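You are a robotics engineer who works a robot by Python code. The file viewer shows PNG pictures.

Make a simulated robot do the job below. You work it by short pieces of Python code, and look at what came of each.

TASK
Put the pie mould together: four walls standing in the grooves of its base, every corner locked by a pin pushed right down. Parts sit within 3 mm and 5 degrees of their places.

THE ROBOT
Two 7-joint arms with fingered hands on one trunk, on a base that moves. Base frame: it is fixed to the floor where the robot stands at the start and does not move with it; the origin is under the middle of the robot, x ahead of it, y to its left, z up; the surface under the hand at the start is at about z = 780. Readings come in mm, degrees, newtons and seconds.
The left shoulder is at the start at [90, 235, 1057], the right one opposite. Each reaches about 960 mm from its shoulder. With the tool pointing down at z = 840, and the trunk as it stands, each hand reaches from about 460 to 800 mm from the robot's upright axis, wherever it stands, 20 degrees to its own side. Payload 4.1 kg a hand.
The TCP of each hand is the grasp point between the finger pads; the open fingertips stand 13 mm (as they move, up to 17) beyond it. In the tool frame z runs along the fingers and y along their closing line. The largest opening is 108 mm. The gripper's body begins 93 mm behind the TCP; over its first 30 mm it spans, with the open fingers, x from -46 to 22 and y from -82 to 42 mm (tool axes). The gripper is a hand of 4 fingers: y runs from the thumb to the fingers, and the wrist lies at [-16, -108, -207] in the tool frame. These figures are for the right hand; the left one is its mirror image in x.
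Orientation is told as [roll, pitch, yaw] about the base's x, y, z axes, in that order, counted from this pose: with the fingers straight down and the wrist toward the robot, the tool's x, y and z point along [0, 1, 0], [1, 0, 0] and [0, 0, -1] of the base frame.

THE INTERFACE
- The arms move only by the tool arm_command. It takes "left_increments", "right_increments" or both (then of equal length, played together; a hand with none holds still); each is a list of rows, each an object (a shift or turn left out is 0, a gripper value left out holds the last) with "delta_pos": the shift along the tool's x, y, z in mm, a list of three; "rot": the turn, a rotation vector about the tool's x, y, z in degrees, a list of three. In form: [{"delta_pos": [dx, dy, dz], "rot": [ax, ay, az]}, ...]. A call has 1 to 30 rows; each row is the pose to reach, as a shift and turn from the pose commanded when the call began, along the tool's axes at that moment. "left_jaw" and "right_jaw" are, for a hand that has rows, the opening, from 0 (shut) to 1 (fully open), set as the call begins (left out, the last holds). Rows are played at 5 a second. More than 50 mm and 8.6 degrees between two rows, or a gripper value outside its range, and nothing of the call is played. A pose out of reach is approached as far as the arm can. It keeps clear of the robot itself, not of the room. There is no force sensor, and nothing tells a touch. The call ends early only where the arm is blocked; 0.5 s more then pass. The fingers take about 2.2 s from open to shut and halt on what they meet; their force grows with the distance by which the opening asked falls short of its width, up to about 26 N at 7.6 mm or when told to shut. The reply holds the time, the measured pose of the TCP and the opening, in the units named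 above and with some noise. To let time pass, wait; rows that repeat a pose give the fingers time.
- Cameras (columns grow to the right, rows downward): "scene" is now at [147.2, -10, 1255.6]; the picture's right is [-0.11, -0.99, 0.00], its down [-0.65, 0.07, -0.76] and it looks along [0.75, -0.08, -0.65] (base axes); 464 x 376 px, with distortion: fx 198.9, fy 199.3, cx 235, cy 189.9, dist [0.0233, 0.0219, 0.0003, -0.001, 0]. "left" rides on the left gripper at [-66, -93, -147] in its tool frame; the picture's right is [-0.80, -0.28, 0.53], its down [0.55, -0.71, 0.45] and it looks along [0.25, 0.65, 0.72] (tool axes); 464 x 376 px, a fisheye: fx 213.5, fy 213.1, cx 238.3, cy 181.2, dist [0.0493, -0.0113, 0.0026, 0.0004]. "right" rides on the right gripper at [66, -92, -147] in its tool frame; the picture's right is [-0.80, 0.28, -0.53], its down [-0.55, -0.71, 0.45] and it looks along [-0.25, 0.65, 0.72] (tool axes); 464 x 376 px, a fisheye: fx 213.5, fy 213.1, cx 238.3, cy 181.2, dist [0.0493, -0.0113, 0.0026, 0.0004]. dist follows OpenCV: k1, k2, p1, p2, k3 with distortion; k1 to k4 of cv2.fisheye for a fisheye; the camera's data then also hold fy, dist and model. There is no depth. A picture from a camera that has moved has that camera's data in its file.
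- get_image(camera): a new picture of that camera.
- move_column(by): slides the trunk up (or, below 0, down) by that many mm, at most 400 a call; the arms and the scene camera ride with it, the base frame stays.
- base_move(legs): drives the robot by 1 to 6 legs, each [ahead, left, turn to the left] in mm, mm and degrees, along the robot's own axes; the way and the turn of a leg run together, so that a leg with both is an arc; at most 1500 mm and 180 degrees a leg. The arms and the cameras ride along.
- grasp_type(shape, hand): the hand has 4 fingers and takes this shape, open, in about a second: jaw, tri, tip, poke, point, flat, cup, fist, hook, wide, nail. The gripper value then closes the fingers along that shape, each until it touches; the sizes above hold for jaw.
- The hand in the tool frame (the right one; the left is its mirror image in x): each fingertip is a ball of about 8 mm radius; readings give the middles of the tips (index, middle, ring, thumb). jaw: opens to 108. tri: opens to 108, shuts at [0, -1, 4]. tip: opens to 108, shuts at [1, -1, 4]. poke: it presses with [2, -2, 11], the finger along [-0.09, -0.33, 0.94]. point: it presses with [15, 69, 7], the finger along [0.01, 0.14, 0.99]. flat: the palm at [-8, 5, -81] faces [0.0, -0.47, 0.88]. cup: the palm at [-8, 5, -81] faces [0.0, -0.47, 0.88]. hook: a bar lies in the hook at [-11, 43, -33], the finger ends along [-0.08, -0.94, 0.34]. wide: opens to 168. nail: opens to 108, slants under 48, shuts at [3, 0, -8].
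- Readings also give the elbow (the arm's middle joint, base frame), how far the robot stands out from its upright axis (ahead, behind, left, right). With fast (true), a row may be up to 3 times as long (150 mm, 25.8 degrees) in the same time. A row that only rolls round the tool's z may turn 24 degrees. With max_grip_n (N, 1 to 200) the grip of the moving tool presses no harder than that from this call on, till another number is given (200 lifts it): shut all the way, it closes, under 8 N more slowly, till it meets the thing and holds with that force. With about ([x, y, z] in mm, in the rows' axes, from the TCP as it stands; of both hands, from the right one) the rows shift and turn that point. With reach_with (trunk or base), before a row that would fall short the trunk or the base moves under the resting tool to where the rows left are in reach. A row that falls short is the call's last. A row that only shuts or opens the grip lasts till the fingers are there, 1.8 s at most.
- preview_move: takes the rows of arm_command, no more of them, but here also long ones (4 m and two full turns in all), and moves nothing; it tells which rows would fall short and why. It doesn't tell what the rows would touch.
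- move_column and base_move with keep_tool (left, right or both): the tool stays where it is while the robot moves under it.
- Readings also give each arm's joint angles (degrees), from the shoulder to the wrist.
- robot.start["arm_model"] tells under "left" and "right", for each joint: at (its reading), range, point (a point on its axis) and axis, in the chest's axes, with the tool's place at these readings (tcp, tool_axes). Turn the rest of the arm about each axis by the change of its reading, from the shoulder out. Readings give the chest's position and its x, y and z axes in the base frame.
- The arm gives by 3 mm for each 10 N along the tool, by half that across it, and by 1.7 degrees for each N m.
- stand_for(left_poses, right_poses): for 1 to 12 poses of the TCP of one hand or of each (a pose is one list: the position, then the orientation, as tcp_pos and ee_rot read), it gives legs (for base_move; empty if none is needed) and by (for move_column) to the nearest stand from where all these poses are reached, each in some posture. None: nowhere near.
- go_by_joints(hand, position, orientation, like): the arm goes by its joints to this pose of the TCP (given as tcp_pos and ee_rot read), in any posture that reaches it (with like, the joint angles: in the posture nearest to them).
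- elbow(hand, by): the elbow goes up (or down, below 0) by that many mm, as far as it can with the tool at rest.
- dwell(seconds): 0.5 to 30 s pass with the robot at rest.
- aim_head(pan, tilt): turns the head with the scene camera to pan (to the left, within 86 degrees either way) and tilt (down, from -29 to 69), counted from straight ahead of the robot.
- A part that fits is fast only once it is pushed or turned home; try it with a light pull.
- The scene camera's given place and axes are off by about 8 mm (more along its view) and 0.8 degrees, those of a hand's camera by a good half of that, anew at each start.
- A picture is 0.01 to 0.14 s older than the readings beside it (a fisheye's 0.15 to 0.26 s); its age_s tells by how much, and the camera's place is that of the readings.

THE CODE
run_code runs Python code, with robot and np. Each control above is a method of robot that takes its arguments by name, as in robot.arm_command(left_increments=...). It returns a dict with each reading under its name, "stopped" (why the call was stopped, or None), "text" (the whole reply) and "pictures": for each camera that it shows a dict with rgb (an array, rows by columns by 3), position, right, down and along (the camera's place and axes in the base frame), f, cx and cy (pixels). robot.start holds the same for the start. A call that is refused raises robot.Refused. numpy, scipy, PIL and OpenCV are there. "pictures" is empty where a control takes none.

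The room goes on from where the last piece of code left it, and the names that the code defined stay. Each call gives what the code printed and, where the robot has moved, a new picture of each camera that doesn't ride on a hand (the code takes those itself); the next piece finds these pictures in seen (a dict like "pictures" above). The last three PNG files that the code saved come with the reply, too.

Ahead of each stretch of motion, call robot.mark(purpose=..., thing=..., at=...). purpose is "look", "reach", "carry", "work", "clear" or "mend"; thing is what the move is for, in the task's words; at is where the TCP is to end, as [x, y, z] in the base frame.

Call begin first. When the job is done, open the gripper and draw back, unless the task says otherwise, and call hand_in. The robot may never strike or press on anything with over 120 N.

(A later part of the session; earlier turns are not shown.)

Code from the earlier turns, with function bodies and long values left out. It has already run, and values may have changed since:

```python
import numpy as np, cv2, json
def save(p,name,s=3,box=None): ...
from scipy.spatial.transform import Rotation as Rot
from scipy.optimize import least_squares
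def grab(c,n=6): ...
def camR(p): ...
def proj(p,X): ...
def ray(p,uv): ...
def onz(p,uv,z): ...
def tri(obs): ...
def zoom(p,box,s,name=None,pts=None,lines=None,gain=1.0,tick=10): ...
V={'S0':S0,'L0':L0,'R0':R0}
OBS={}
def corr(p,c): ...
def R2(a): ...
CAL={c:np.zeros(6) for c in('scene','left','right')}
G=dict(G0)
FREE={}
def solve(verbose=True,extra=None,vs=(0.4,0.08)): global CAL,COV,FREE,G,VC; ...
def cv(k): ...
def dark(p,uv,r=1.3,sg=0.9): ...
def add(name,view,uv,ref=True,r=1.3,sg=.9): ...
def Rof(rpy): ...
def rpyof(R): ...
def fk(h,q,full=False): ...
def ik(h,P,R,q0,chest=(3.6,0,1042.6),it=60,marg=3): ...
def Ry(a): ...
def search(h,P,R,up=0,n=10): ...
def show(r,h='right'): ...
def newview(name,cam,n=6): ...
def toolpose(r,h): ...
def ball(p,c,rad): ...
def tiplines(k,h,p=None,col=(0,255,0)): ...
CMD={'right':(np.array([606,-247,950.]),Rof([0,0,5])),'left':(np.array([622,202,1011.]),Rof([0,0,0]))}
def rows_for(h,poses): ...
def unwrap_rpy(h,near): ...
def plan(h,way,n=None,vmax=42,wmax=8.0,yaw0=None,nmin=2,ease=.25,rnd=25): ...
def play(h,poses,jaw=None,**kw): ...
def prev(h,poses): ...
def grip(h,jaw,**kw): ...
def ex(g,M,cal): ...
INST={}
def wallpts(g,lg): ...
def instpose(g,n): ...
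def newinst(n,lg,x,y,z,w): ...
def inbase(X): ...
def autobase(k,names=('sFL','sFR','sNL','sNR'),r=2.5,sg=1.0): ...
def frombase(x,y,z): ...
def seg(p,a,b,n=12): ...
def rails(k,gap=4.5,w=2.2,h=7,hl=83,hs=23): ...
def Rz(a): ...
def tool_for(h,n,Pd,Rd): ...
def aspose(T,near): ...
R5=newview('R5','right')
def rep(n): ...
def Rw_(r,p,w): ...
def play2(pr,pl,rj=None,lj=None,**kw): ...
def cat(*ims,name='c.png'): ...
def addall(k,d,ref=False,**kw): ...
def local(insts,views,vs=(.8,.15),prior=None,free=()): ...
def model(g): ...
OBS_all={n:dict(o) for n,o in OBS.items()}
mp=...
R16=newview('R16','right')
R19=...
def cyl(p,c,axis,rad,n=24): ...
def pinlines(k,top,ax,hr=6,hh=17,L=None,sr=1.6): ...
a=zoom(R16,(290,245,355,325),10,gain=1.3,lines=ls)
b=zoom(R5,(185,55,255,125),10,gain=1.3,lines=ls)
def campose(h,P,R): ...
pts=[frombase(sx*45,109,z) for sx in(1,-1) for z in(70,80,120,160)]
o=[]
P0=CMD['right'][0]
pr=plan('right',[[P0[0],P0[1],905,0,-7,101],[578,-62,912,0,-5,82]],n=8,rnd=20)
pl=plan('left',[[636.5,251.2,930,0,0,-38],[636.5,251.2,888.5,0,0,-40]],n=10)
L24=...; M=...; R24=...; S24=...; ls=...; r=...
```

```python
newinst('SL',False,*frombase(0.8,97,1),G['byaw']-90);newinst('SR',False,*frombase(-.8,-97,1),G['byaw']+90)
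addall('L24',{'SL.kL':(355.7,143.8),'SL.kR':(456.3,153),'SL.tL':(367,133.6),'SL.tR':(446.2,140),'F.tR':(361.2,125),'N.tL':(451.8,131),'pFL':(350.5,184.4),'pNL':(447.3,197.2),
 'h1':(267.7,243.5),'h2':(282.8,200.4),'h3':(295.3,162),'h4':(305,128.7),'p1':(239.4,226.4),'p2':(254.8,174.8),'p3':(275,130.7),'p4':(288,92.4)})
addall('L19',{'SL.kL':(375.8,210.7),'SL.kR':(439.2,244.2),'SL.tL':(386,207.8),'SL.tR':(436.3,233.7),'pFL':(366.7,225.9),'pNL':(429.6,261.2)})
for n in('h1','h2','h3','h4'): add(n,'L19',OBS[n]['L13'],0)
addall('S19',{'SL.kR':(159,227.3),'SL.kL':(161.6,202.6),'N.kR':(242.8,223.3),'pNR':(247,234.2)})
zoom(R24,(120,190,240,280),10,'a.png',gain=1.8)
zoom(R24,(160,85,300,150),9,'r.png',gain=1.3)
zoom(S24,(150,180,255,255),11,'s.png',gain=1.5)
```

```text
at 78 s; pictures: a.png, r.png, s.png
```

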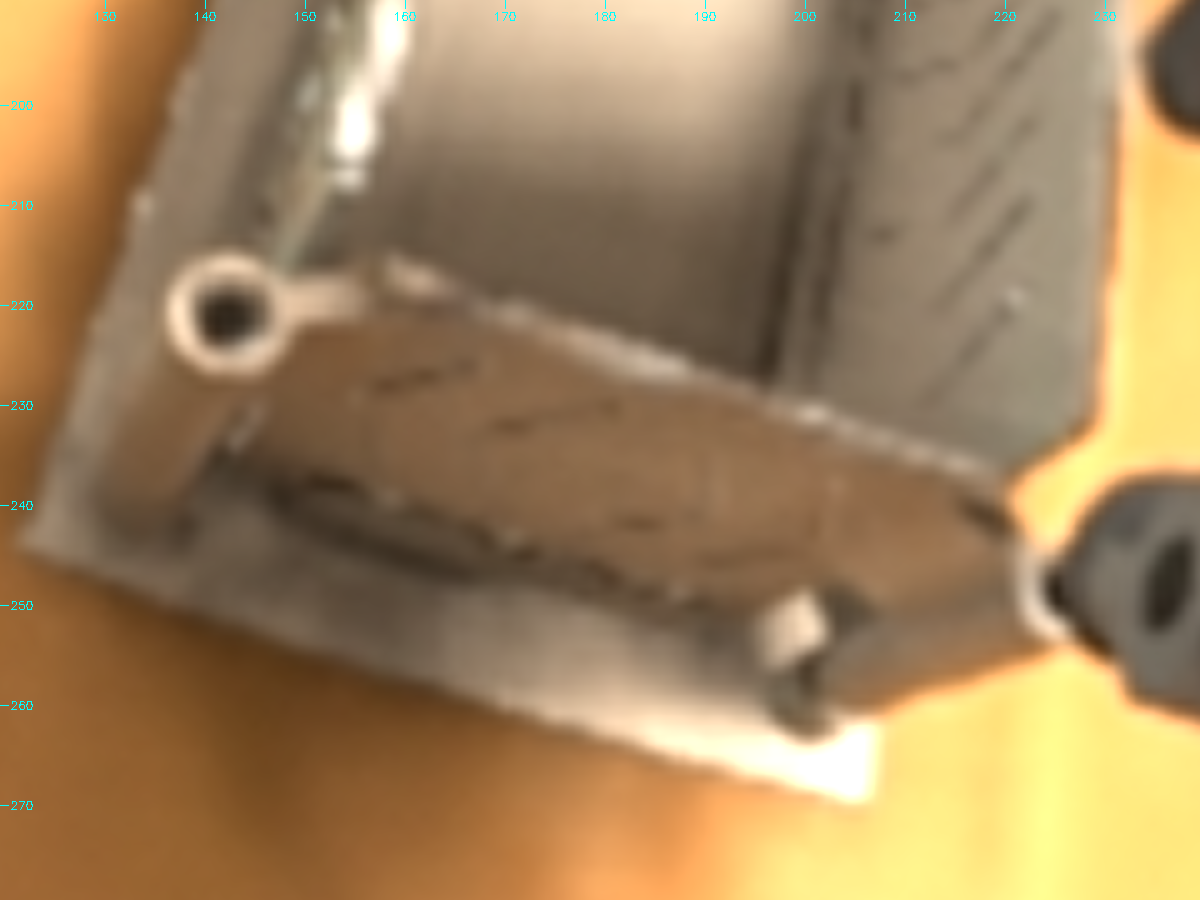

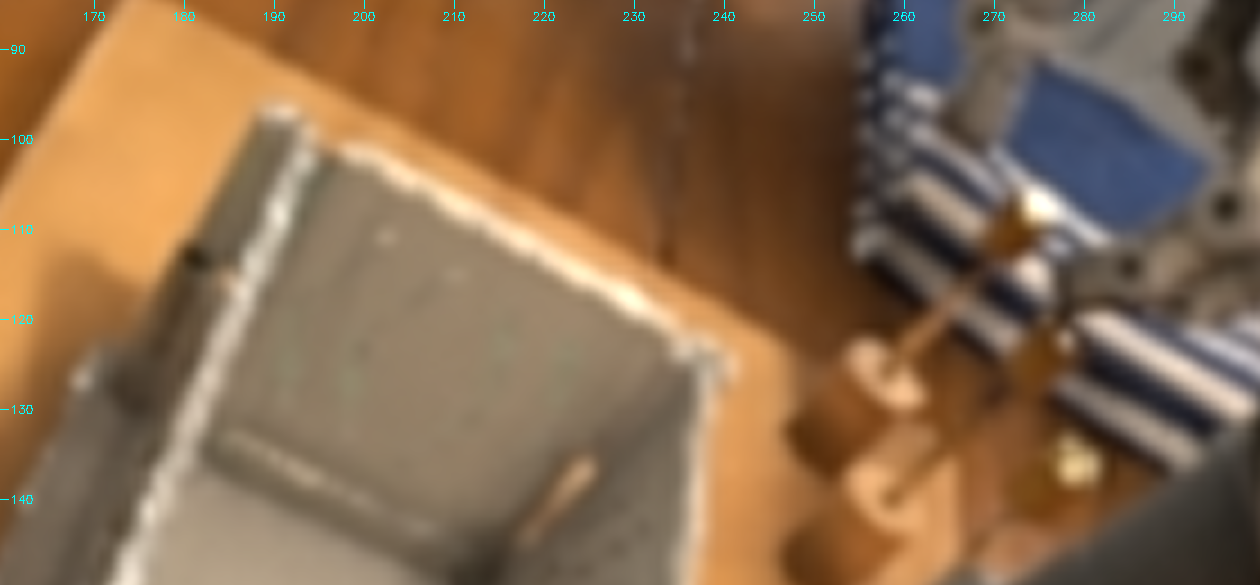

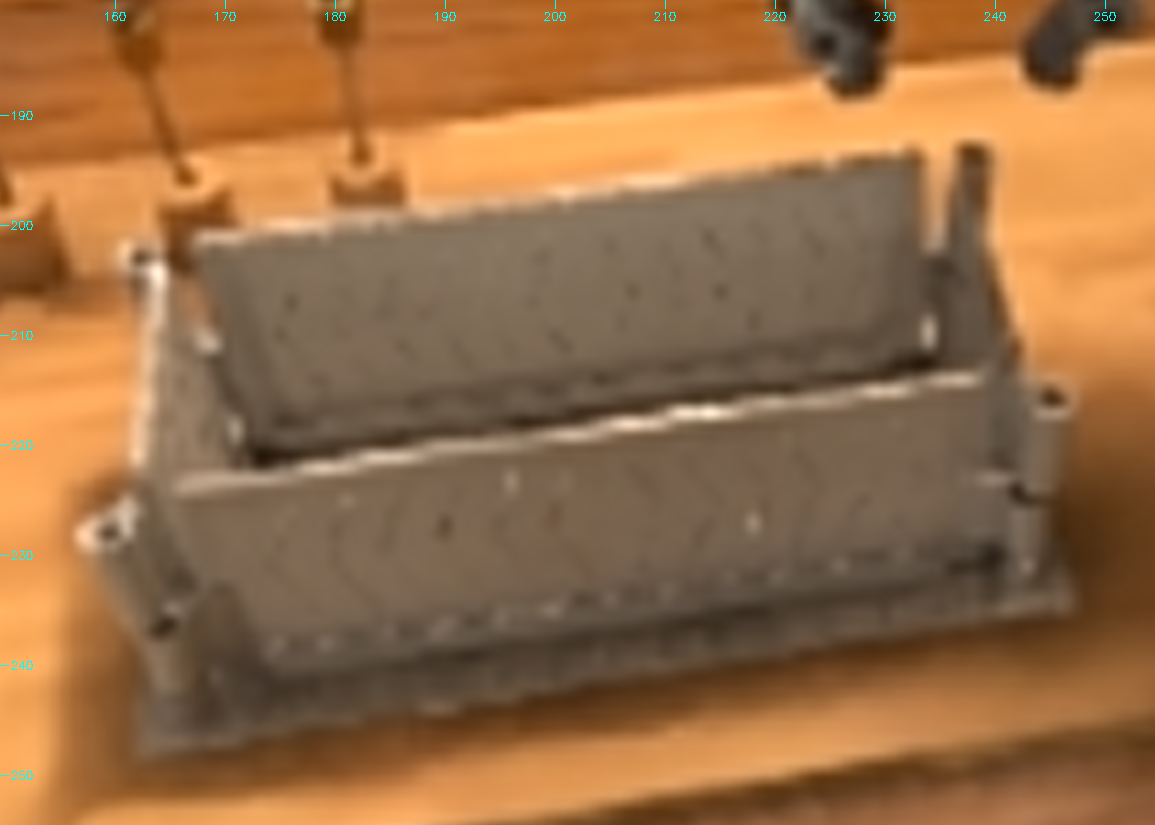

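```python
addall('R24',{'SR.kL':(142.4,220.7),'SR.tL':(157.3,216),'SR.tR':(220.6,237.6),'pNR':(121,244),'pFR':(206.6,270.2),'N.tR':(154.3,208),'F.tL':(228.4,232.4),'SL.kR':(190.4,97.8),'SL.kL':(238.6,124.8),'SL.tR':(197.7,101.2),'N.tL':(193.8,100),'h1':(258,126),'h2':(258.7,139.4),'p1':(275,107.3)})
addall('S24',{'SR.kL':(245.2,215.6),'SR.kR':(238,193.6),'SL.kR':(159.3,227.8),'SL.kL':(162.2,203),'pNR':(247.3,234.8),'pNL':(161.8,248),'N.tL':(165.3,223.8),'F.tR':(167,201.2),'F.tL':(233.5,193)})
OBS_all.update({n:dict(o) for n,o in OBS.items()})
DROP=['L16','L17','L18','L22','L23','S16','S17','S22','S23','R16','R17','R22','R23','L15','S15','L21','S21']
for n in list(OBS):
    if n.split('.')[0] in('W8','W9','W10','W11','W12','W13','W14'): del OBS[n];continue
    for k in DROP: OBS[n].pop(k,None)
    if not OBS[n]: del OBS[n]
for n in('W8','W9','W10','W11','W12','W13','W14'):
    INST.pop(n)
    for k in'xyzrpw':G.pop(n+'_'+k)
def ex2(g,M,cal):
    o=ex(g,M,cal)
    for n,(x,y,w,ax) in dict(N=(-1,0,0,0),F=(1,0,180,0),SL=(0,1,-90,1),SR=(0,-1,90,1)).items():
        b=R2(-g['byaw'])@[g[n+'_x']-g['bx'],g[n+'_y']-g['by']]
        t=x*(g['sb']-g['e']) if ax==0 else y*(g['sa']-g['e'])
        o+=[(b[ax]-t)/.5,(g[n+'_z']-g['zp']-.8)/.5,g[n+'_r']/.2,(g[n+'_w']-g['byaw']-w)/.4]
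    return o
solve(extra=ex2,vs=(.8,.12))
for n in('N','F','SL','SR'):rep(n)
def totool(k,h,X):
    # tool pose implied by the corrected view
    r=V[k]['read'];Pt,Rt=toolpose(r,h);p0=corr(V[k],CAL[h]);p1=cv(k);D=camR(p1)@camR(p0).T
    P_=p1['position']+D@(Pt-p0['position']);R_=D@Rt
    return R_.T@(X-P_),P_,R_
print(totool('L24','left',FREE['p1'])[:2])
```

```text
cost 134.32868834521136
bx 538.1(0.4), by 34.8(0.4), byaw 5.1(0.1), sa 104.6(0.2), sb 44.9(0.1), zs 811.1(2.4), zp 799.0(2.4), pa 116.1(0.3), pb 55.8(0.2), hx 645.2(0.7), hy 179.6(0.7), hyaw 5.0(0.2), hd 49.8(0.2), zh 829.1(2.4), e 7.5(0.1), ztop 872.6(2.4), zkl 834.5(2.4), zks 866.5(2.4), Ax 682.5(0.9), Ay -241.9(0.5), Ayaw 5.3(0.2), Bx 612.9(0.8), By -248.1(0.5), Byaw 5.0(0.2), Cx 538.3(0.9), Cy -195.3(0.4), Cyaw 5.1(0.2), Dx 550.0(0.8), Dy -314.1(0.6), Dyaw 5.3(0.2), ll 93.9(0.2), ls 34.1(0.2), Alean -2.7(0.8), Blean -3.2(0.7), Clean -4.2(0.7), Dlean -5.0(0.5), H 75.3(0.4), W1_x 499.4(0.6), W1_y 32.1(0.5), W1_z 826.0(2.5), W1_r 2.0(0.3), W1_p 1.7(0.5), W1_w 8.2(0.2), W4_x 584.3(0.6), W4_y 33.0(0.5), W4_z 825.6(2.5), W4_r 0.2(0.2), W4_p 6.1(0.6), W4_w 184.9(0.2), N_x 501.2(0.6), N_y 30.9(0.5), N_z 799.9(2.4), N_r 0.1(0.1), N_p -1.7(0.4), N_w 5.3(0.1), F_x 575.4(0.6), F_y 37.9(0.5), F_z 800.2(2.5), F_r -0.0(0.1), F_p -2.3(0.5), F_w 185.4(0.1), SL_x 529.7(0.6), SL_y 131.5(0.8), SL_z 799.5(2.5), SL_r 0.1(0.2), SL_p -3.6(0.5), SL_w -85.1(0.2), SR_x 546.3(0.6), SR_y -61.9(0.6), SR_z 799.8(2.5), SR_r 0.0(0.2), SR_p -3.5(0.5), SR_w 95.2(0.3)
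scene [-0.62 -5.71  0.53  0.12  0.38 -0.47] [1.72 2.58 1.89 0.21 0.17 0.12]
left [-3.1   1.06 11.26 -0.21  0.17  0.15] [1.42 1.37 1.99 0.15 0.16 0.12]
right [-1.71  0.8  -5.93  0.09 -0.12 -0.03] [1.34 1.16 1.68 0.11 0.09 0.09]
p1 [636.6 252.  890.1]; p2 [644.8 205.  890.1]; p3 [645.5 156.3 890.3]; p4 [651.9 102.1 890.4]; 
L0 [-0.2   0.33  0.49 -0.05 -0.04 -0.03] {}
L13 [ 0.84  0.77 -0.08 -0.05  0.14  0.12] {}
L19 [-0.52 -0.53  0.49 -0.01 -0.12 -0.05] {'SL.tR': [-0.8, -0.5]}
L24 [-0.32 -0.03 -1.21  0.01  0.   -0.02] {'p4': [-0.1, -0.7], 'N.tL': [-0.7, -0.0], 'F.tR': [0.8, 0.9], 'SL.tL': [0.6, 0.2]}
L4 [-0.05 -0.1   0.37  0.07  0.03  0.03] {}
L7 [ 0.34 -0.22  0.05  0.05  0.05  0.  ] {}
L9 [-0.3  -0.06 -0.04 -0.05 -0.03 -0.01] {'h3': [-0.6, 0.3], 'pNL': [-0.2, -0.6]}
R0 [ 0.72  0.28 -0.52 -0.08  0.06  0.07] {'pNL': [-1.1, -0.5]}
R1 [-0.62 -0.06  1.65  0.01  0.04  0.04] {'AtL': [-0.2, -0.6]}
R13 [ 0.08  0.72  0.45  0.04 -0.06 -0.08] {'DtL': [0.1, 0.6], 'N.tR': [-0.2, -0.7], 'DbiR': [0.7, 0.1], 'DbiL': [-0.8, -0.3], 'CbiR': [-0.1, -0.7], 'N.biR': [-0.3, 0.6], 'F.tL': [0.6, 0.5]}
R15 [-0.38  0.34 -1.78 -0.04 -0.08 -0.03] {'pNL': [-0.6, 0.3], 'N.kL': [-0.7, -0.0], 'N.tL': [0.6, -0.3], 'F.tR': [0.6, 1.0]}
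R2 [ 0.79 -0.25 -0.66  0.01  0.04 -0.  ] {'h4': [-0.6, 0.6], 'AtL': [0.8, -0.4], 'CtL': [-0.4, 0.6], 'CtR': [-0.1, 0.6], 'DtR': [0.3, 0.8]}
R21 [-0.42 -0.91 -0.05  0.07 -0.04  0.02] {}
R24 [ 0.11  0.24  0.26 -0.06  0.06  0.05] {'N.tR': [0.1, -0.7], 'N.tL': [-0.1, 1.2], 'F.tL': [-0.3, 0.8], 'SL.kL': [-0.5, -0.6], 'SL.kR': [0.7, 0.4], 'SL.tR': [0.2, -0.7], 'SR.tR': [0.6, 0.2]}
R4 [-0.48 -0.78  0.07  0.06 -0.04  0.01] {}
R7 [ 0.74  0.06 -0.66 -0.01  0.04 -0.04] {'AtL': [0.1, 0.9]}
R9 [-0.64  0.34  1.01  0.01 -0.05 -0.04] {'pFL': [-0.7, 0.1], 'pFR': [0.0, -0.6], 'W4.tR': [0.6, 0.5], 'W4.boR': [1.0, 0.3]}
S0 [ 0.08 -0.24 -0.2  -0.03  0.01 -0.08] {'CtL': [0.8, 0.1], 'p1': [0.1, -0.6]}
S13 [-0.01 -0.11 -0.02  0.03  0.    0.03] {}
S19 [ 0.04  0.11 -0.1  -0.02  0.02 -0.  ] {}
S24 [-0.1   0.04  0.05  0.   -0.01 -0.  ] {}
S9 [-0.04  0.01  0.29  0.02  0.01  0.03] {'W4.tR': [-0.7, 1.4]}
N rpw [np.float64(0.1), np.float64(-1.7), np.float64(5.3)] byaw 5.1 centre [-37.13  -0.55   0.88]
   kL [-46.05 103.97  38.17]
   kR [ -45.51 -105.3    37.65]
   bottom L [-37.38  93.34   1.11]
   bottom R [-36.89 -94.44   0.64]
F rpw [np.float64(-0.0), np.float64(-2.3), np.float64(185.4)] byaw 5.1 centre [37.36 -0.31  1.17]
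   kL [  46.88 -104.91   38.08]
   kR [ 45.88 104.36  38.13]
   bottom L [ 37.81 -94.2    1.14]
   bottom R [36.91 93.58  1.19]
SL rpw [np.float64(0.1), np.float64(-3.6), np.float64(-85.1)] byaw 5.1 centre [ 0.23 97.03  0.45]
   kL [ 45.07 108.65  69.16]
   kR [-44.65 109.06  69.07]
   bottom L [34.32 96.88  0.49]
   bottom R [-33.86  97.19   0.42]
SR rpw [np.float64(0.0), np.float64(-3.5), np.float64(95.2)] byaw 5.1 centre [ -0.57 -97.09   0.73]
   kL [ -45.37 -108.86   69.44]
   kR [  44.36 -108.73   69.38]
   bottom L [-34.66 -97.14   0.75]
   bottom R [ 33.53 -97.05   0.7 ]
(array([ 3.46,  1.83, -0.68]), array([632.93, 250.55, 889.45]))
at 78 s; pictures: none, as the robot has not moved
```

```python
P0,R0_=CMD['left']
T=(P0+R0_@np.array([3.3,1.5,1.5]),R0_)
r=play('left',[T]*6,0.0,max_grip_n=16)
L25=newview('L25','left');R25=newview('R25','right')
a=zoom(L25,(200,170,310,280),8,gain=1.5,lines=tiplines('L25','left'));b=zoom(R25,(245,80,305,145),10,gain=1.3);cat(a,b)
```

```text
t 79.7 stopped None | left [637.9, 252.2, 888.1] [-0.1, 0.2, -39.8] w 4.6 tips [[-9.2, 6.0, 3.9], [9.0, 7.8, 3.4], [27.0, -7.4, -59.8], [-0.2, -13.2, 3.1]] q [49.6, 64.4, -33.2, 117.1, 75.3, -72.9, 16.9] elb [312.0, 540.6, 985.0] chest [4.5, 0.0, 1046.5]
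   err [-1.9 -0.6  1.1] [0.05 0.22 0.2 ]
at 80 s; pictures: scene, c.png
```

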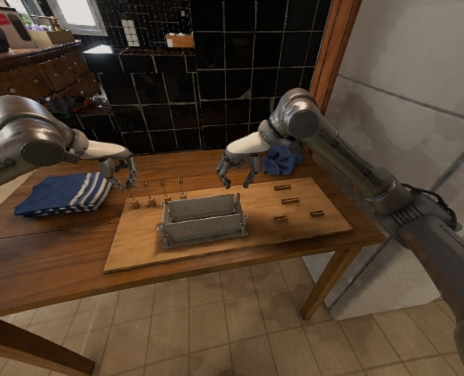

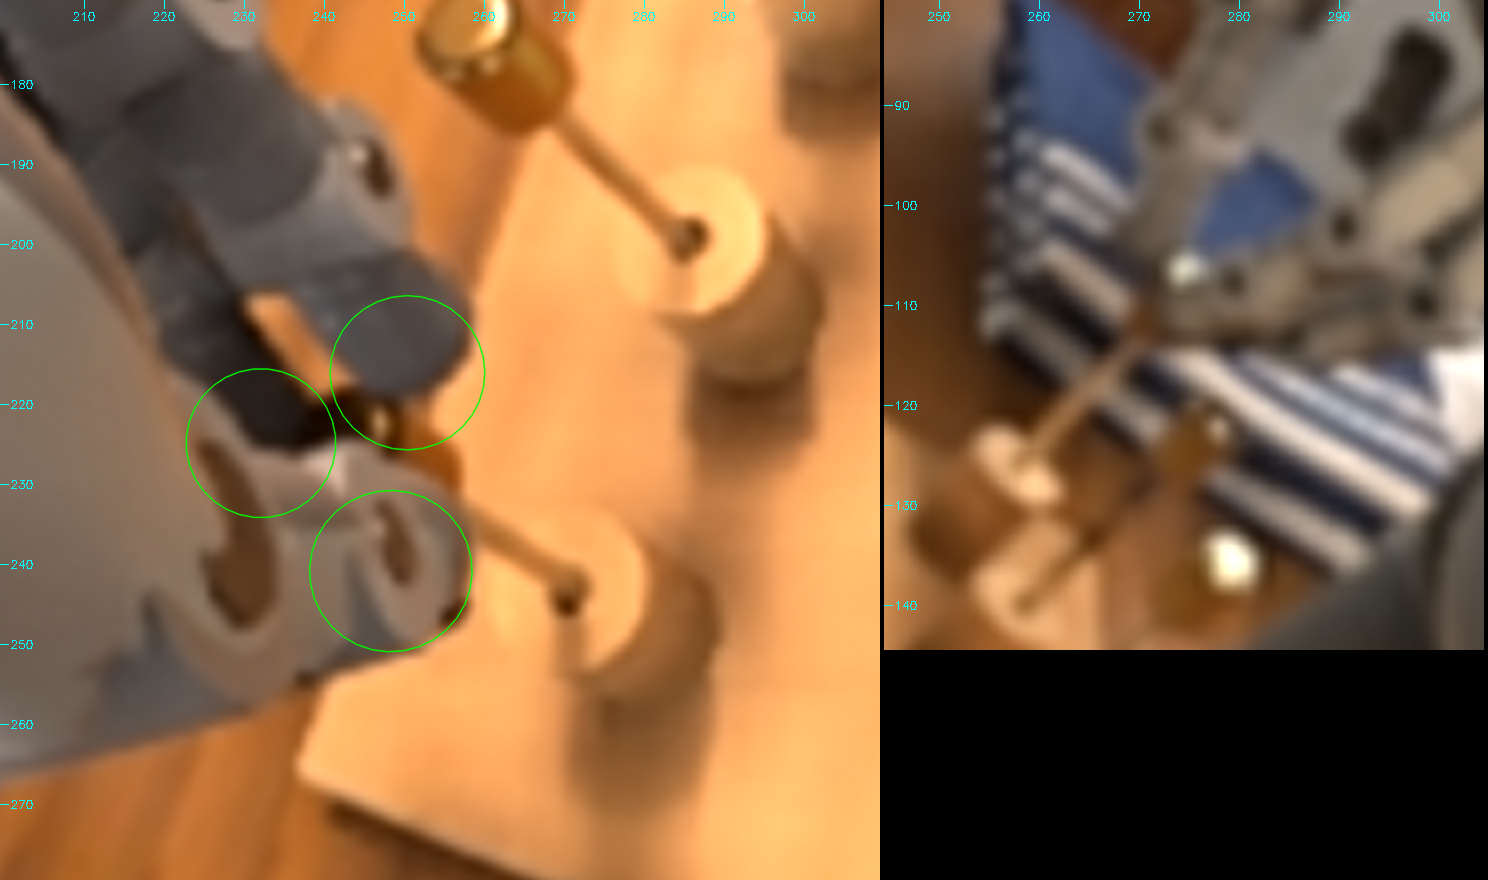

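```python
CMD['left']=(CMD['left'][0]+[-2.2,-.7,.4],CMD['left'][1])
P0=CMD['left'][0];K=frombase(45.1,108.7,69.1);print(K)
robot.mark(purpose='carry',thing='pin',at=[573,143,880])
ps=plan('left',[[P0[0],P0[1],945,0,0,-40],[K[0]+18,K[1]+30,975,0,0,-40],[K[0],K[1],970,0,0,-40]],vmax=24,rnd=18,ease=.3);print(len(ps),[p[0].round() for p in ps[:5]])
r=play('left',ps)
L26=newview('L26','left');R26=newview('R26','right');S26=newview('S26','scene')
zoom(L26,(215,190,385,320),7,'l.png',gain=1.2,pts=mp('L26','SL','F','N'))
a=zoom(R26,(220,60,310,140),9,gain=1.3,pts=mp('R26','SL','F','N'));b=zoom(S26,(135,150,190,235),9,gain=1.5,pts=mp('S26','SL','F','N'));cat(a,b)
```

```text
[573.32 147.14 868.12]
12 [array([638., 252., 890.]), array([638., 252., 900.]), array([638., 252., 915.]), array([637., 251., 935.]), array([631., 241., 949.])]
t 82.6 stopped None | left [573.3, 148.3, 969.9] [-0.1, 0.2, -39.8] w 4.8 tips [[-9.0, 7.1, 3.6], [10.7, 6.7, 4.3], [27.2, -4.6, -71.1], [-1.3, -11.4, 3.2]] q [62.4, 59.7, -34.9, 129.7, 76.1, -83.9, 37.9] elb [362.2, 504.3, 1023.2] chest [4.6, -0.4, 1046.5]
   err [-0.   1.2 -0.1] [0.05 0.22 0.2 ]
at 83 s; pictures: scene, l.png, c.png
```

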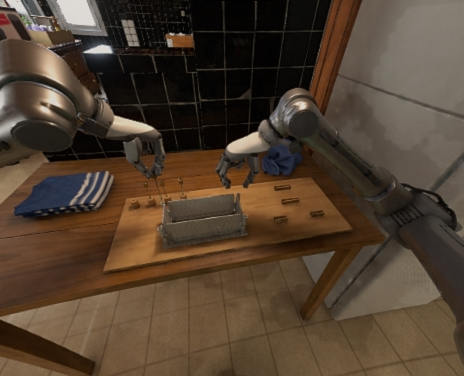

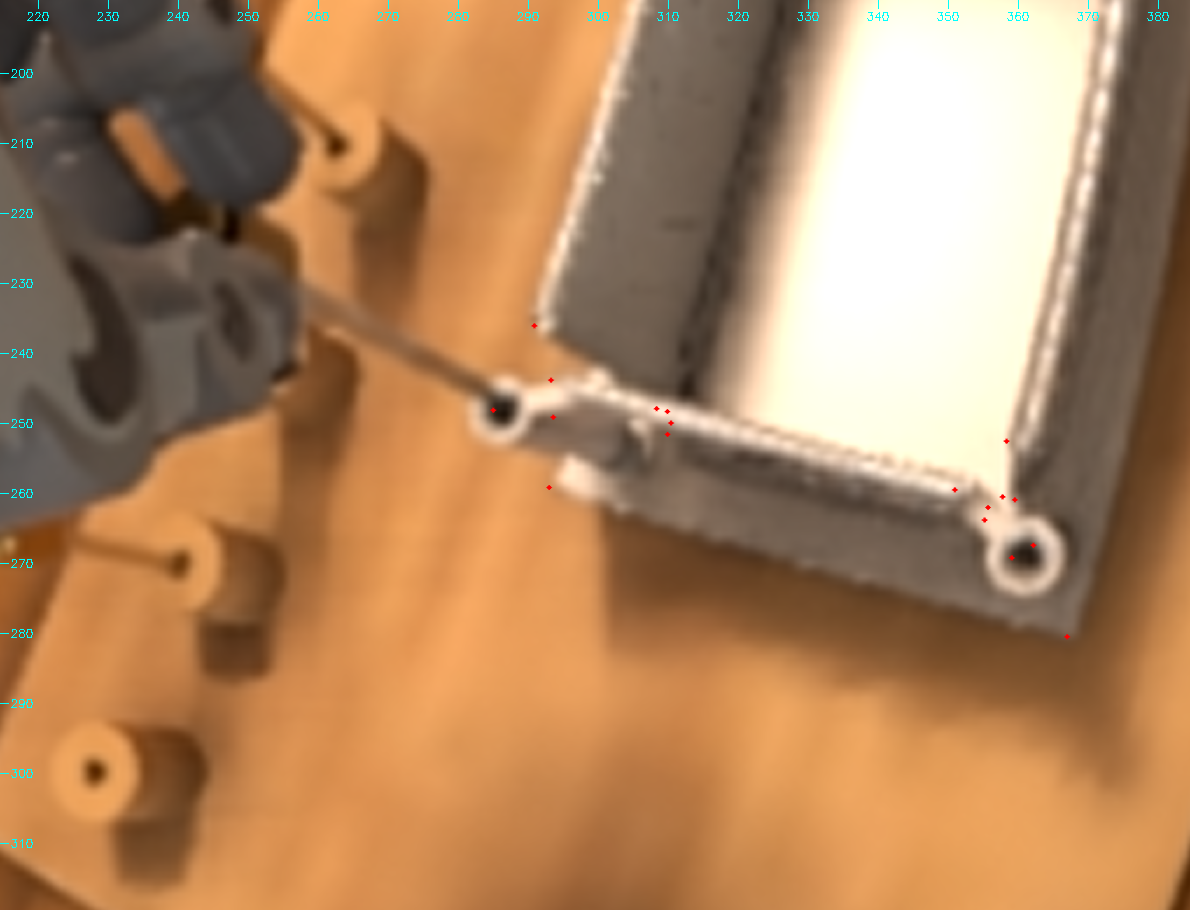

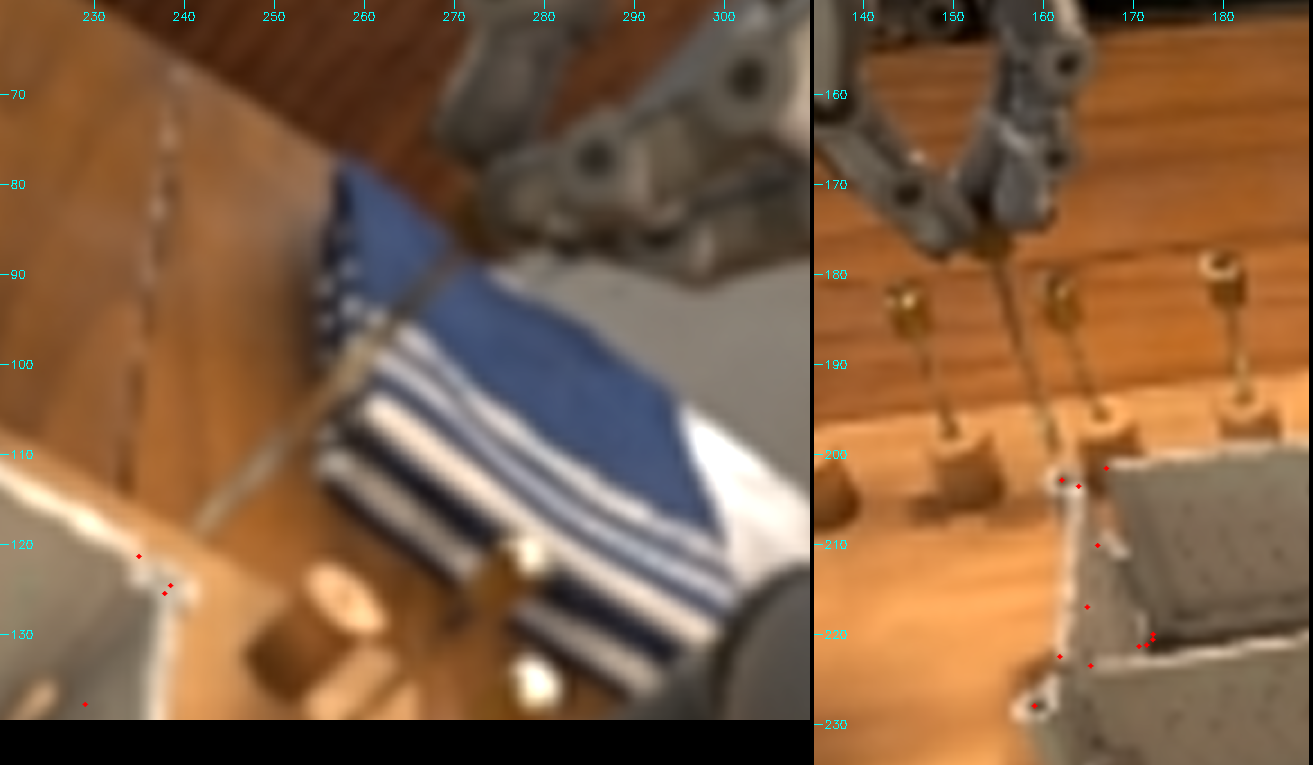

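```python
zoom(L26,(235,212,305,262),16,'l.png',gain=1.3,tick=5)
zoom(R26,(228,75,283,132),18,'a.png',gain=1.6,tick=5)
zoom(S26,(145,168,172,210),22,'s.png',gain=1.6,tick=5)
```

```text
at 83 s; pictures: l.png, a.png, s.png
```

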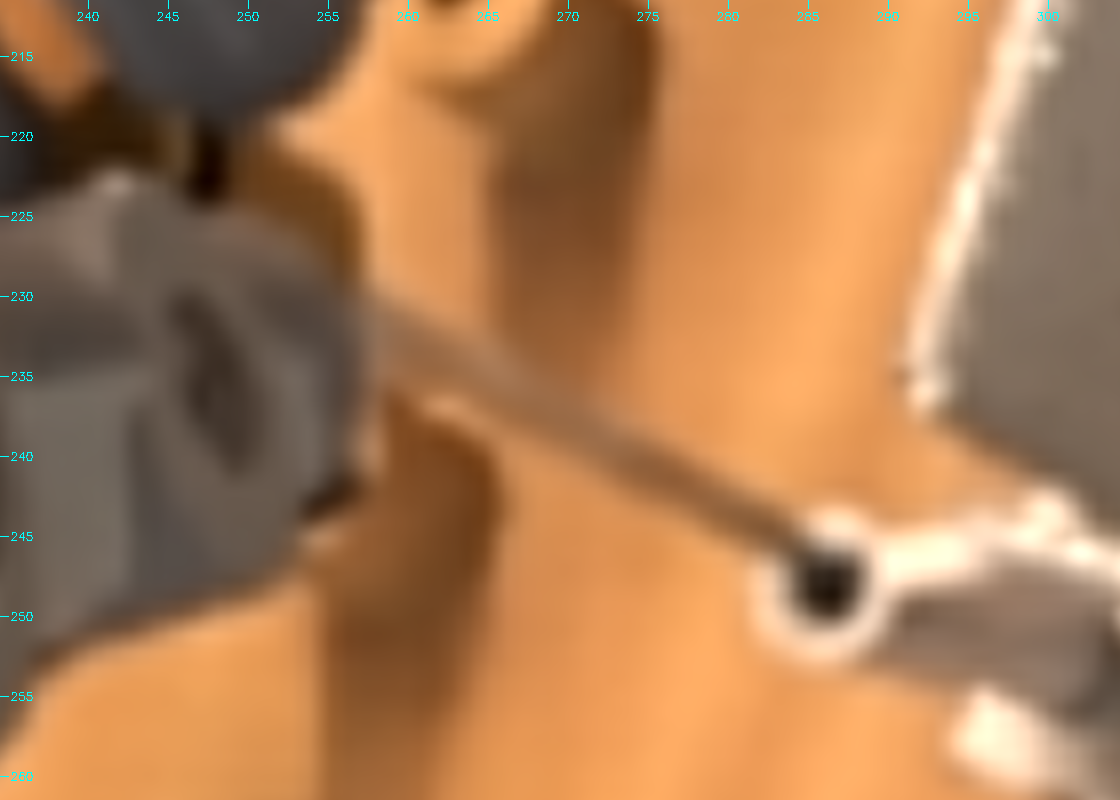

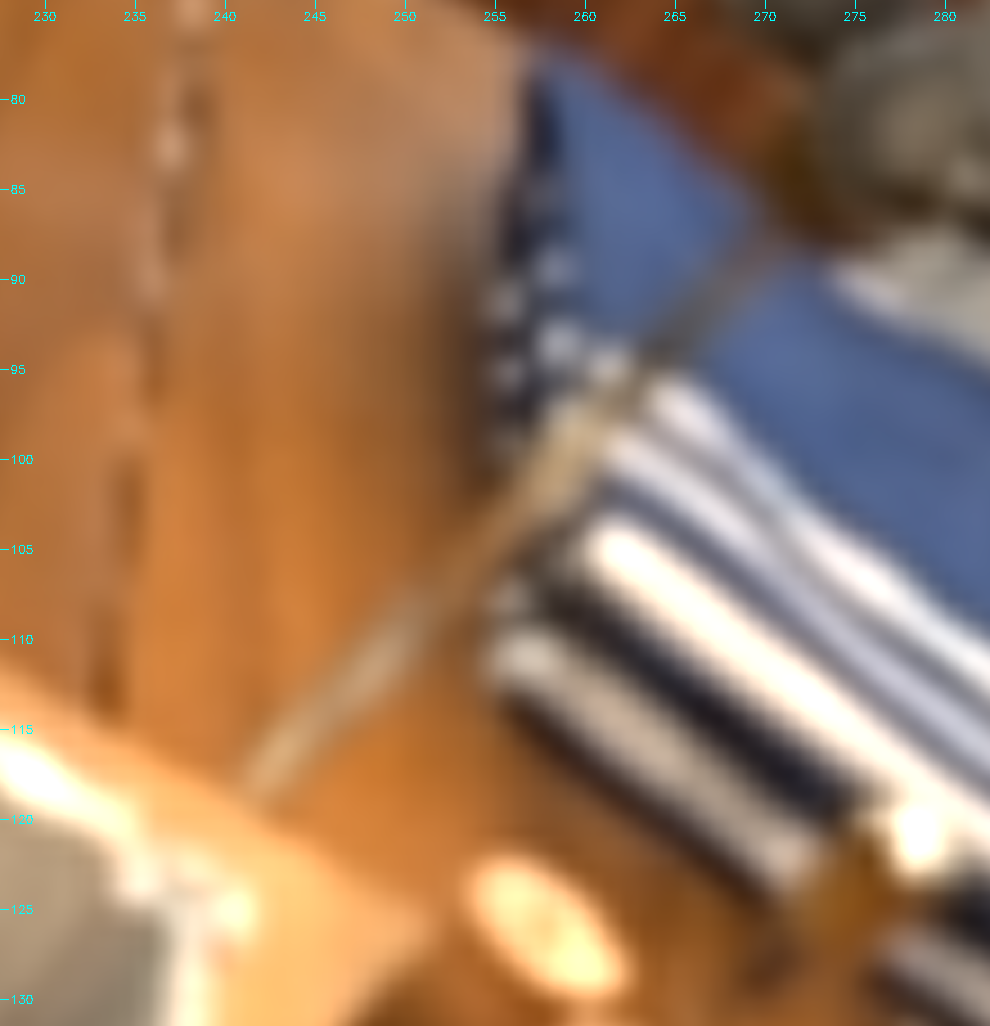

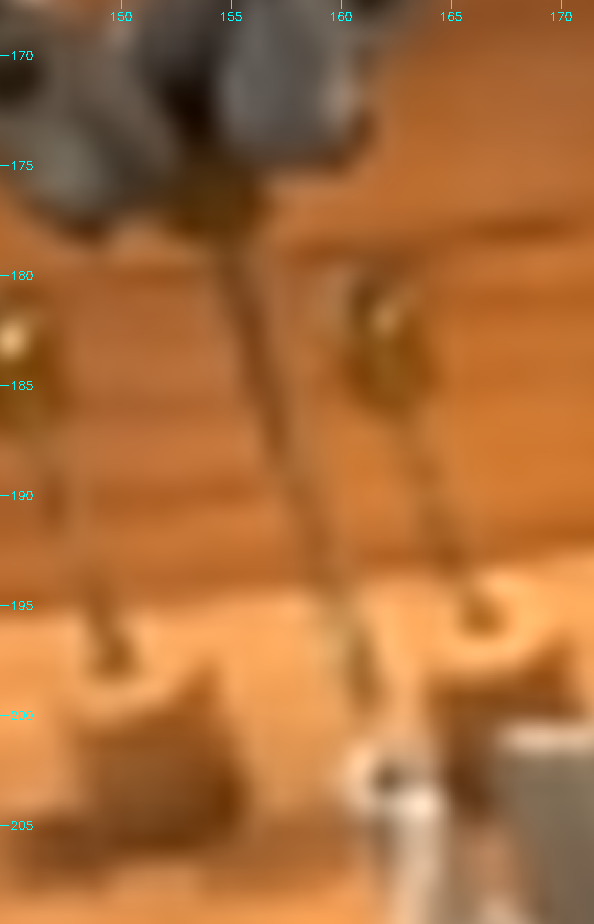

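```python
addall('L26',{'SL.kL':(286,248.1),'SL.kR':(360.9,268.8),'pNL':(368.3,281.2),'h1':(228.2,299.8),'h2':(240.3,270.2),'h4':(262.6,210.2),'F.tR':(292,236.2)})
def copyobs(src,dst,names=None):
    for n,o in OBS.items():
        if src in o and(names is None or n in names) and n not in('p1','p2','p3','p4'): o[dst]=o[src].copy()
copyobs('R24','R26');copyobs('S24','S26');add('h1','R26',(257.9,126),0)
add('SL.kL','S26',(162.2,202.9),0)
local([],['L26','R26','S26'],vs=(1.2,.15))
def pinfit(lines,tips,guess,Ls=None,heads=None):
    # x: tip(3), tilt(2), shaft length
    def geo(x):
        ax=np.array([x[3],x[4],1.]);ax/=np.linalg.norm(ax);return x[:3],ax
    def res(x):
        T,ax=geo(x);r=[]
        for k,pts in lines.items():
            p=cv(k);n=np.cross(ax,T-p['position']);n/=np.linalg.norm(n)
            r+=[(ray(p,uv)@n)*p['f']/.3 for uv in pts]
        for k,(uv,s) in tips.items(): r+=list((proj(cv(k),T)[0]-uv)/s)
        for k,(uv,s) in (heads or{}).items(): r+=list((proj(cv(k),T+ax*x[5])[0]-uv)/s)
        r.append((x[5]-(Ls or 70))/(.5 if Ls else 30))
        return np.array(r)
    s=least_squares(res,np.r_[guess,0,0,70]);T,ax=geo(s.x);sd=np.sqrt(np.diag(np.linalg.inv(s.jac.T@s.jac)))
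    print('res',s.fun.round(1));b=R2(-G['byaw'])@ax[:2]
    print('tip',T,'base',inbase(T),'sd',sd[:3],'lean of top (base x,y deg)',np.degrees(b),np.degrees(sd[3:5]),'shaft',s.x[5].round(1),sd[5].round(1))
    return T,ax
T1,ax1=pinfit({'L26':[(260,232.2),(270,237.7),(280,243.3)],'R26':[(243,117),(249,111),(258.3,101.2),(264.5,94.3),(269.5,88.6)],'S26':[(155,179.6),(156.6,185.5),(159,193),(161,198.6)]},
  {'R26':((241,119.2),.8),'S26':((161.4,200),.6),'L26':((284,245.6),1.5)},K+[0,0,10],heads={'R26':((271.7,86),.7),'S26':((154.3,177.3),.5)})
print('in tool: tip',totool('L26','left',T1)[0],'head top',totool('L26','left',T1+ax1*86)[0])
```

```text
L26 [-0.95  0.3   0.67  0.05 -0.08  0.11] {'pNL': [0.0, -0.9]}
R26 [ 0.06  0.12  0.5  -0.06  0.07  0.07] {'N.tR': [0.1, -0.7], 'N.tL': [-0.1, 1.2], 'F.tL': [-0.3, 0.7], 'SL.kL': [-0.5, -0.6], 'SL.kR': [0.6, 0.4], 'SL.tR': [0.2, -0.7], 'SR.tR': [0.6, 0.2]}
S26 [-0.27  0.07  0.11  0.   -0.03 -0.02] {}
res [-0.9 -0.7 -0.2  0.6 -0.6 -1.2 -0.6  0.3  1.4  1.8  1.4  0.5  0.3  0.   0.3  0.   0.2  0.1  0.3  0.3  0.9 -0.3  0.2]
tip [571.59 145.81 880.43] base [ 43.26 107.53  81.41] sd [0.4  0.35 1.21] lean of top (base x,y deg) [ 1.85 -0.15] [0.49 0.45] shaft 76.9 1.5
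in tool: tip [-4.29 -0.19 89.55] head top [-2.47  1.72  3.59]
at 83 s; pictures: none, as the robot has not moved
```

```python
def pinposes(h,T,ax,targets,keep=0.):
    P0,R0_=CMD[h];v=np.cross(ax,[0,0,1]);D=Rot.from_rotvec(v*(1-keep)).as_matrix()
    return [(frombase(*t)+D@(P0-T),D@R0_) for t in targets]
robot.mark(purpose='work',thing='pin',at=[573,143,890])
ps=pinposes('left',T1,ax1,[(45,108.6,78),(45.1,108.7,73),(45.1,108.7,67),(45.1,108.3,60),(45.3,106.5,52),(45.6,104.8,45),(45.7,104.4,39),(45.7,104.4,32)])
r=play('left',ps)
L27=newview('L27','left');R27=newview('R27','right');S27=newview('S27','scene')
zoom(L27,(215,190,385,300),7,'l.png',gain=1.3,pts=mp('L27','SL','F','N'))
a=zoom(R27,(210,80,290,150),9,gain=1.3,pts=mp('R27','SL','F','N'));b=zoom(S27,(140,165,190,235),11,gain=1.5,pts=mp('S27','SL','F','N'));cat(a,b)
```

```text
t 85.4 stopped None | left [573.4, 145.1, 920.8] [0.9, -1.4, -39.9] w 4.8 tips [[-9.0, 7.1, 3.6], [8.9, 7.7, 4.1], [27.2, -4.6, -71.1], [-1.3, -11.4, 3.2]] q [56.2, 58.8, -37.7, 132.2, 67.1, -80.1, 37.8] elb [349.6, 510.0, 988.4] chest [4.5, -0.4, 1046.6]
   err [0.3 0.9 0.2] [-0.23  0.2   0.11]
at 85 s; pictures: scene, l.png, c.png
```

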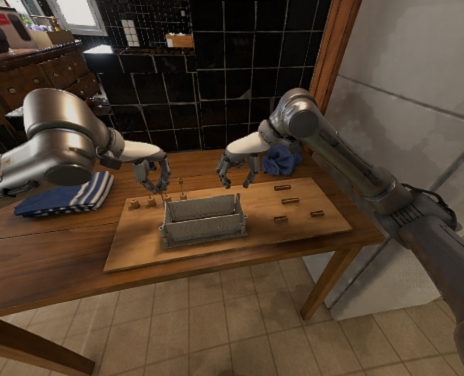

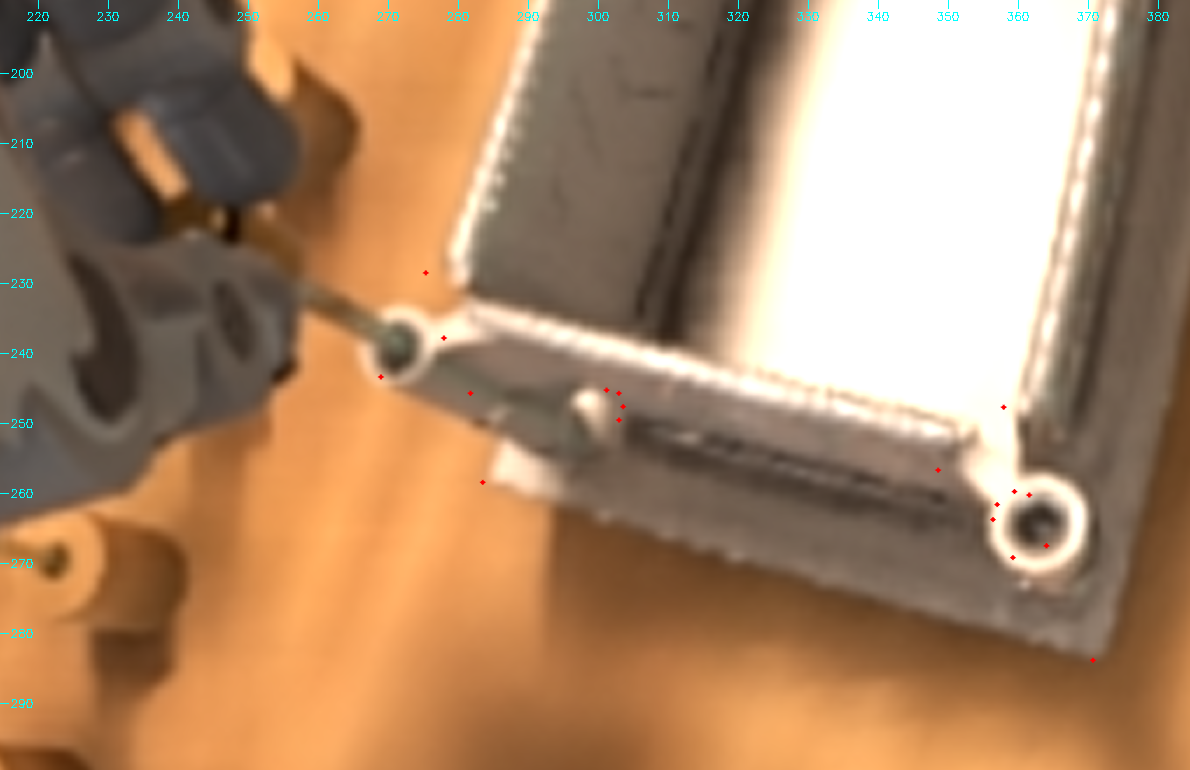

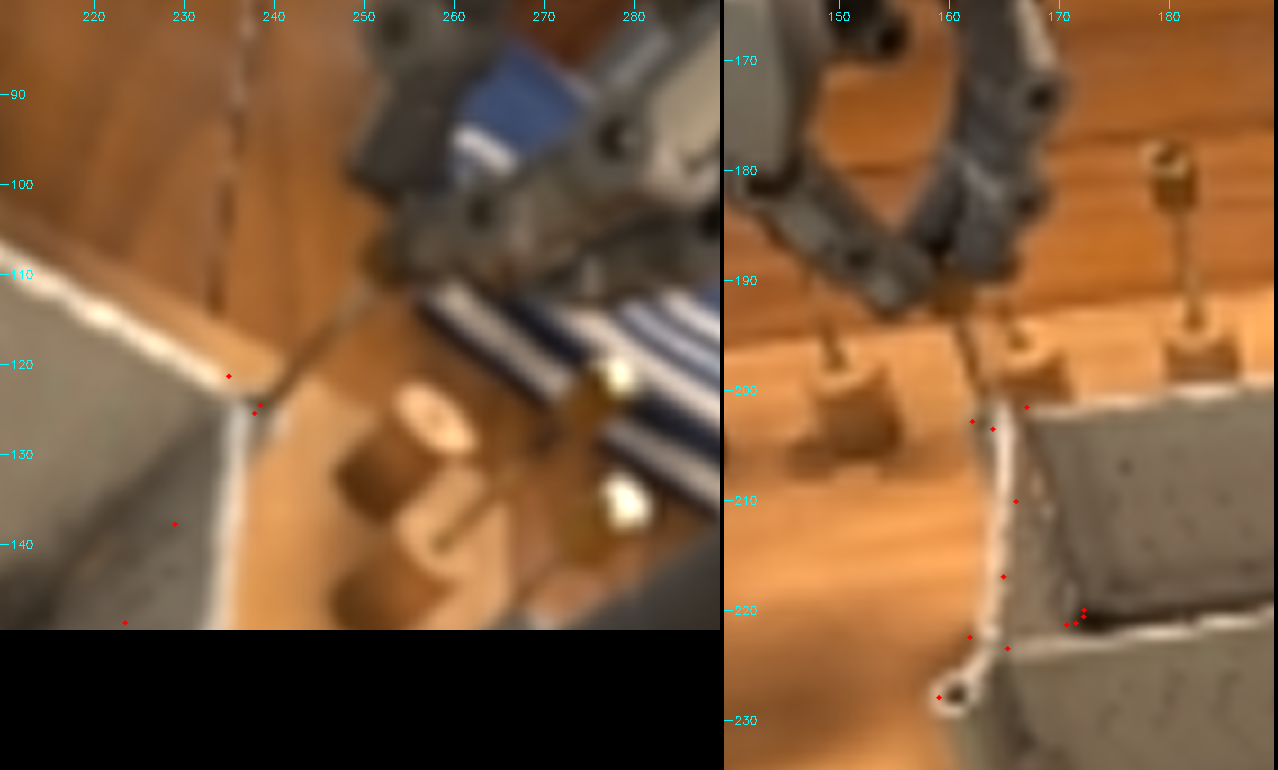

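```python
P0,R0_=CMD['left']
def rel(h,ds): 
    P0,R0_=CMD[h];return [(P0+np.r_[R2(G['byaw'])@np.array(d[:2],float),d[2]],R0_) for d in ds]
r=play('left',rel('left',[(-.3,0,-5),(-.7,0,-12),(-.8,0,-19),(-.8,0,-25),(-.8,0,-30),(-.8,0,-33)]))
L28=newview('L28','left');R28=newview('R28','right');S28=newview('S28','scene')
zoom(L28,(215,190,385,300),7,'l.png',gain=1.3)
a=zoom(R28,(210,90,280,160),10,gain=1.5);b=zoom(S28,(140,175,190,245),11,gain=1.5);cat(a,b)
```

```text
t 87.1 stopped None | left [572.2, 144.3, 889.5] [1.0, -1.8, -39.8] w 4.2 tips [[-9.8, 7.9, 4.0], [9.6, 6.8, 4.5], [27.2, -4.6, -71.1], [-1.3, -11.4, 3.2]] q [52.7, 58.0, -39.6, 132.8, 62.6, -78.1, 37.6] elb [343.6, 508.0, 969.2] chest [4.0, -0.4, 1046.6]
   err [-0.1  0.2  1.9] [-0.41 -0.17  0.21]
at 87 s; pictures: scene, l.png, c.png
```

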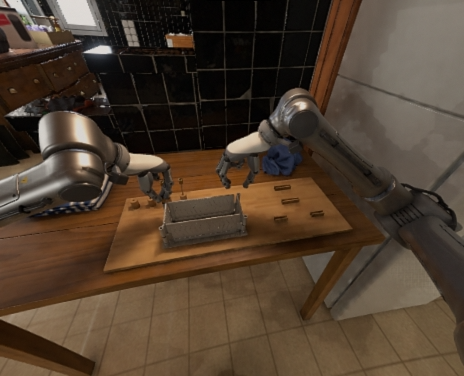

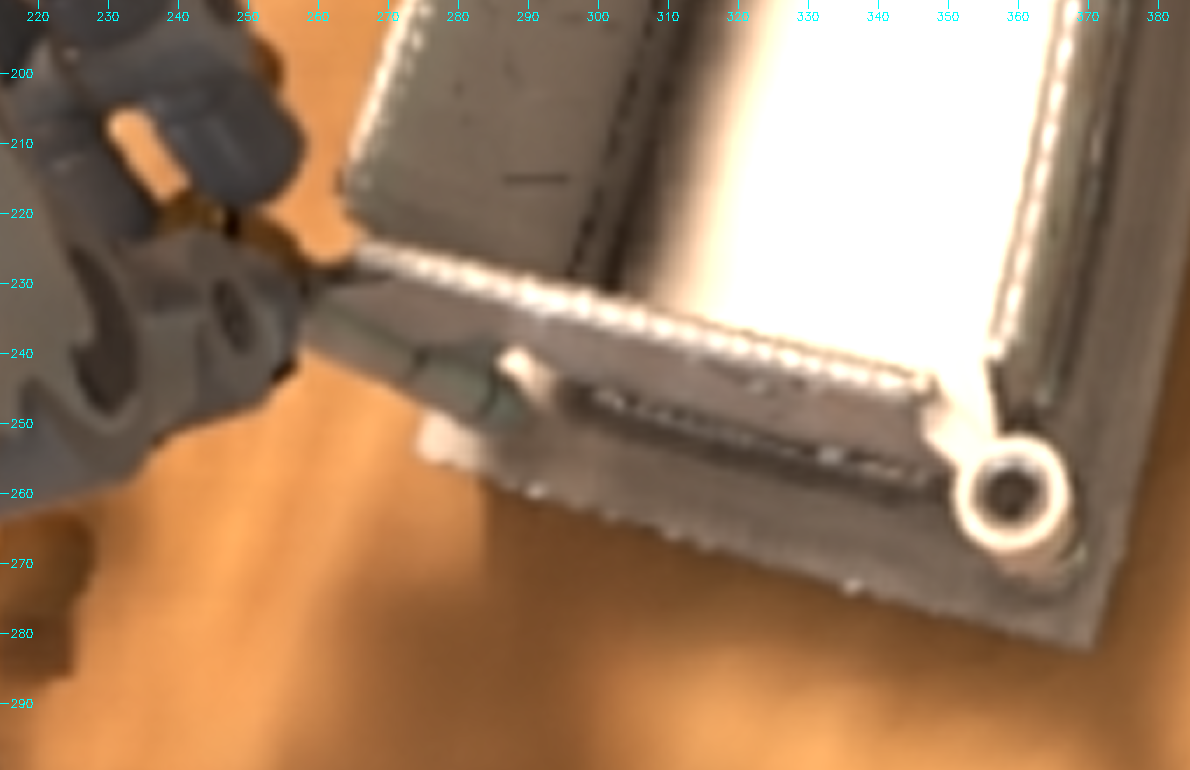

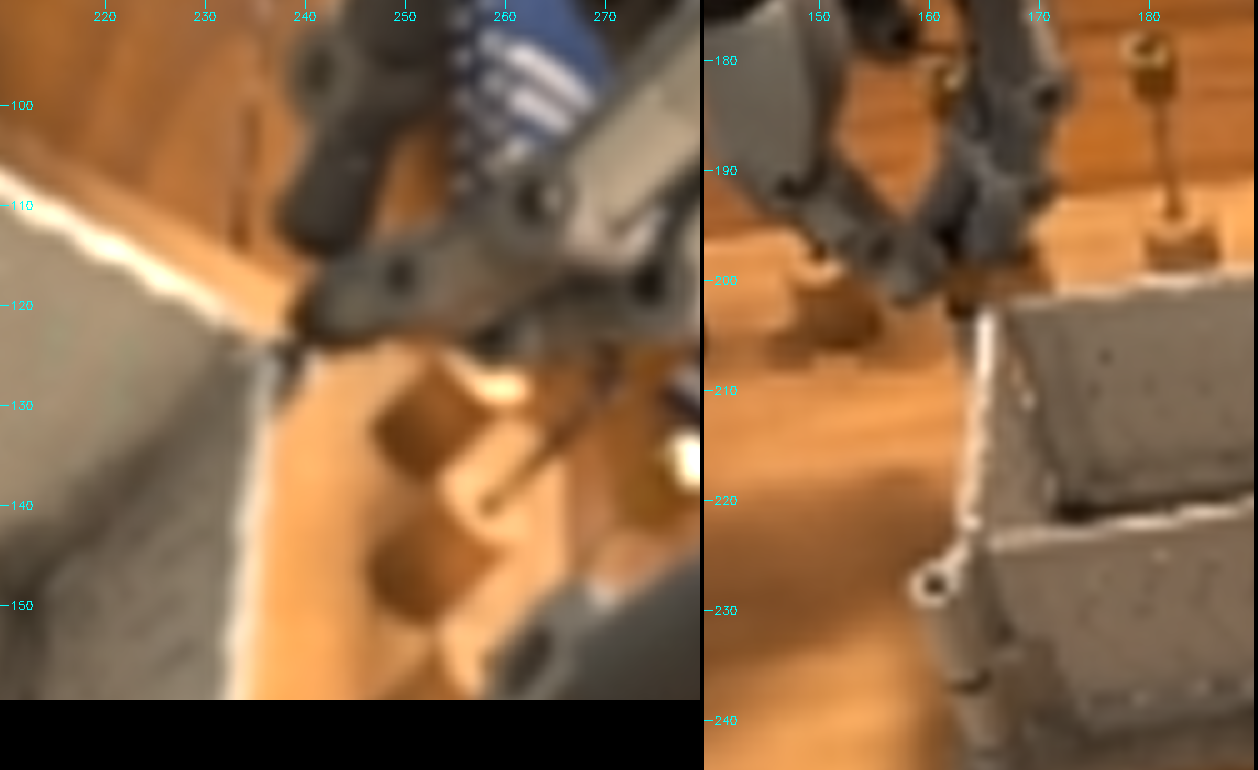

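```python
r=play('left',rel('left',[(0,0,-2),(0,0,-4)]))
L29=newview('L29','left');R29=newview('R29','right');S29=newview('S29','scene')
a=zoom(L28,(225,200,305,270),9,gain=1.8);b=zoom(L29,(225,200,305,270),9,gain=1.8);cat(a,b,name='l.png')
a=zoom(R29,(210,90,280,160),10,gain=1.5);b=zoom(S29,(140,175,190,245),11,gain=1.5);cat(a,b)
```

```text
t 88.0 stopped None | left [572.8, 144.4, 888.8] [1.1, -1.9, -39.7] w 5.1 tips [[-9.3, 7.4, 4.0], [9.6, 6.8, 4.5], [27.2, -4.6, -71.1], [-1.2, -10.9, 2.5]] q [52.3, 58.1, -39.6, 132.9, 62.1, -77.9, 37.4] elb [340.1, 509.7, 964.5] chest [3.1, -0.7, 1047.8]
   err [0.5 0.3 5.2] [-0.39 -0.31  0.31]
at 88 s; pictures: scene, l.png, c.png
```

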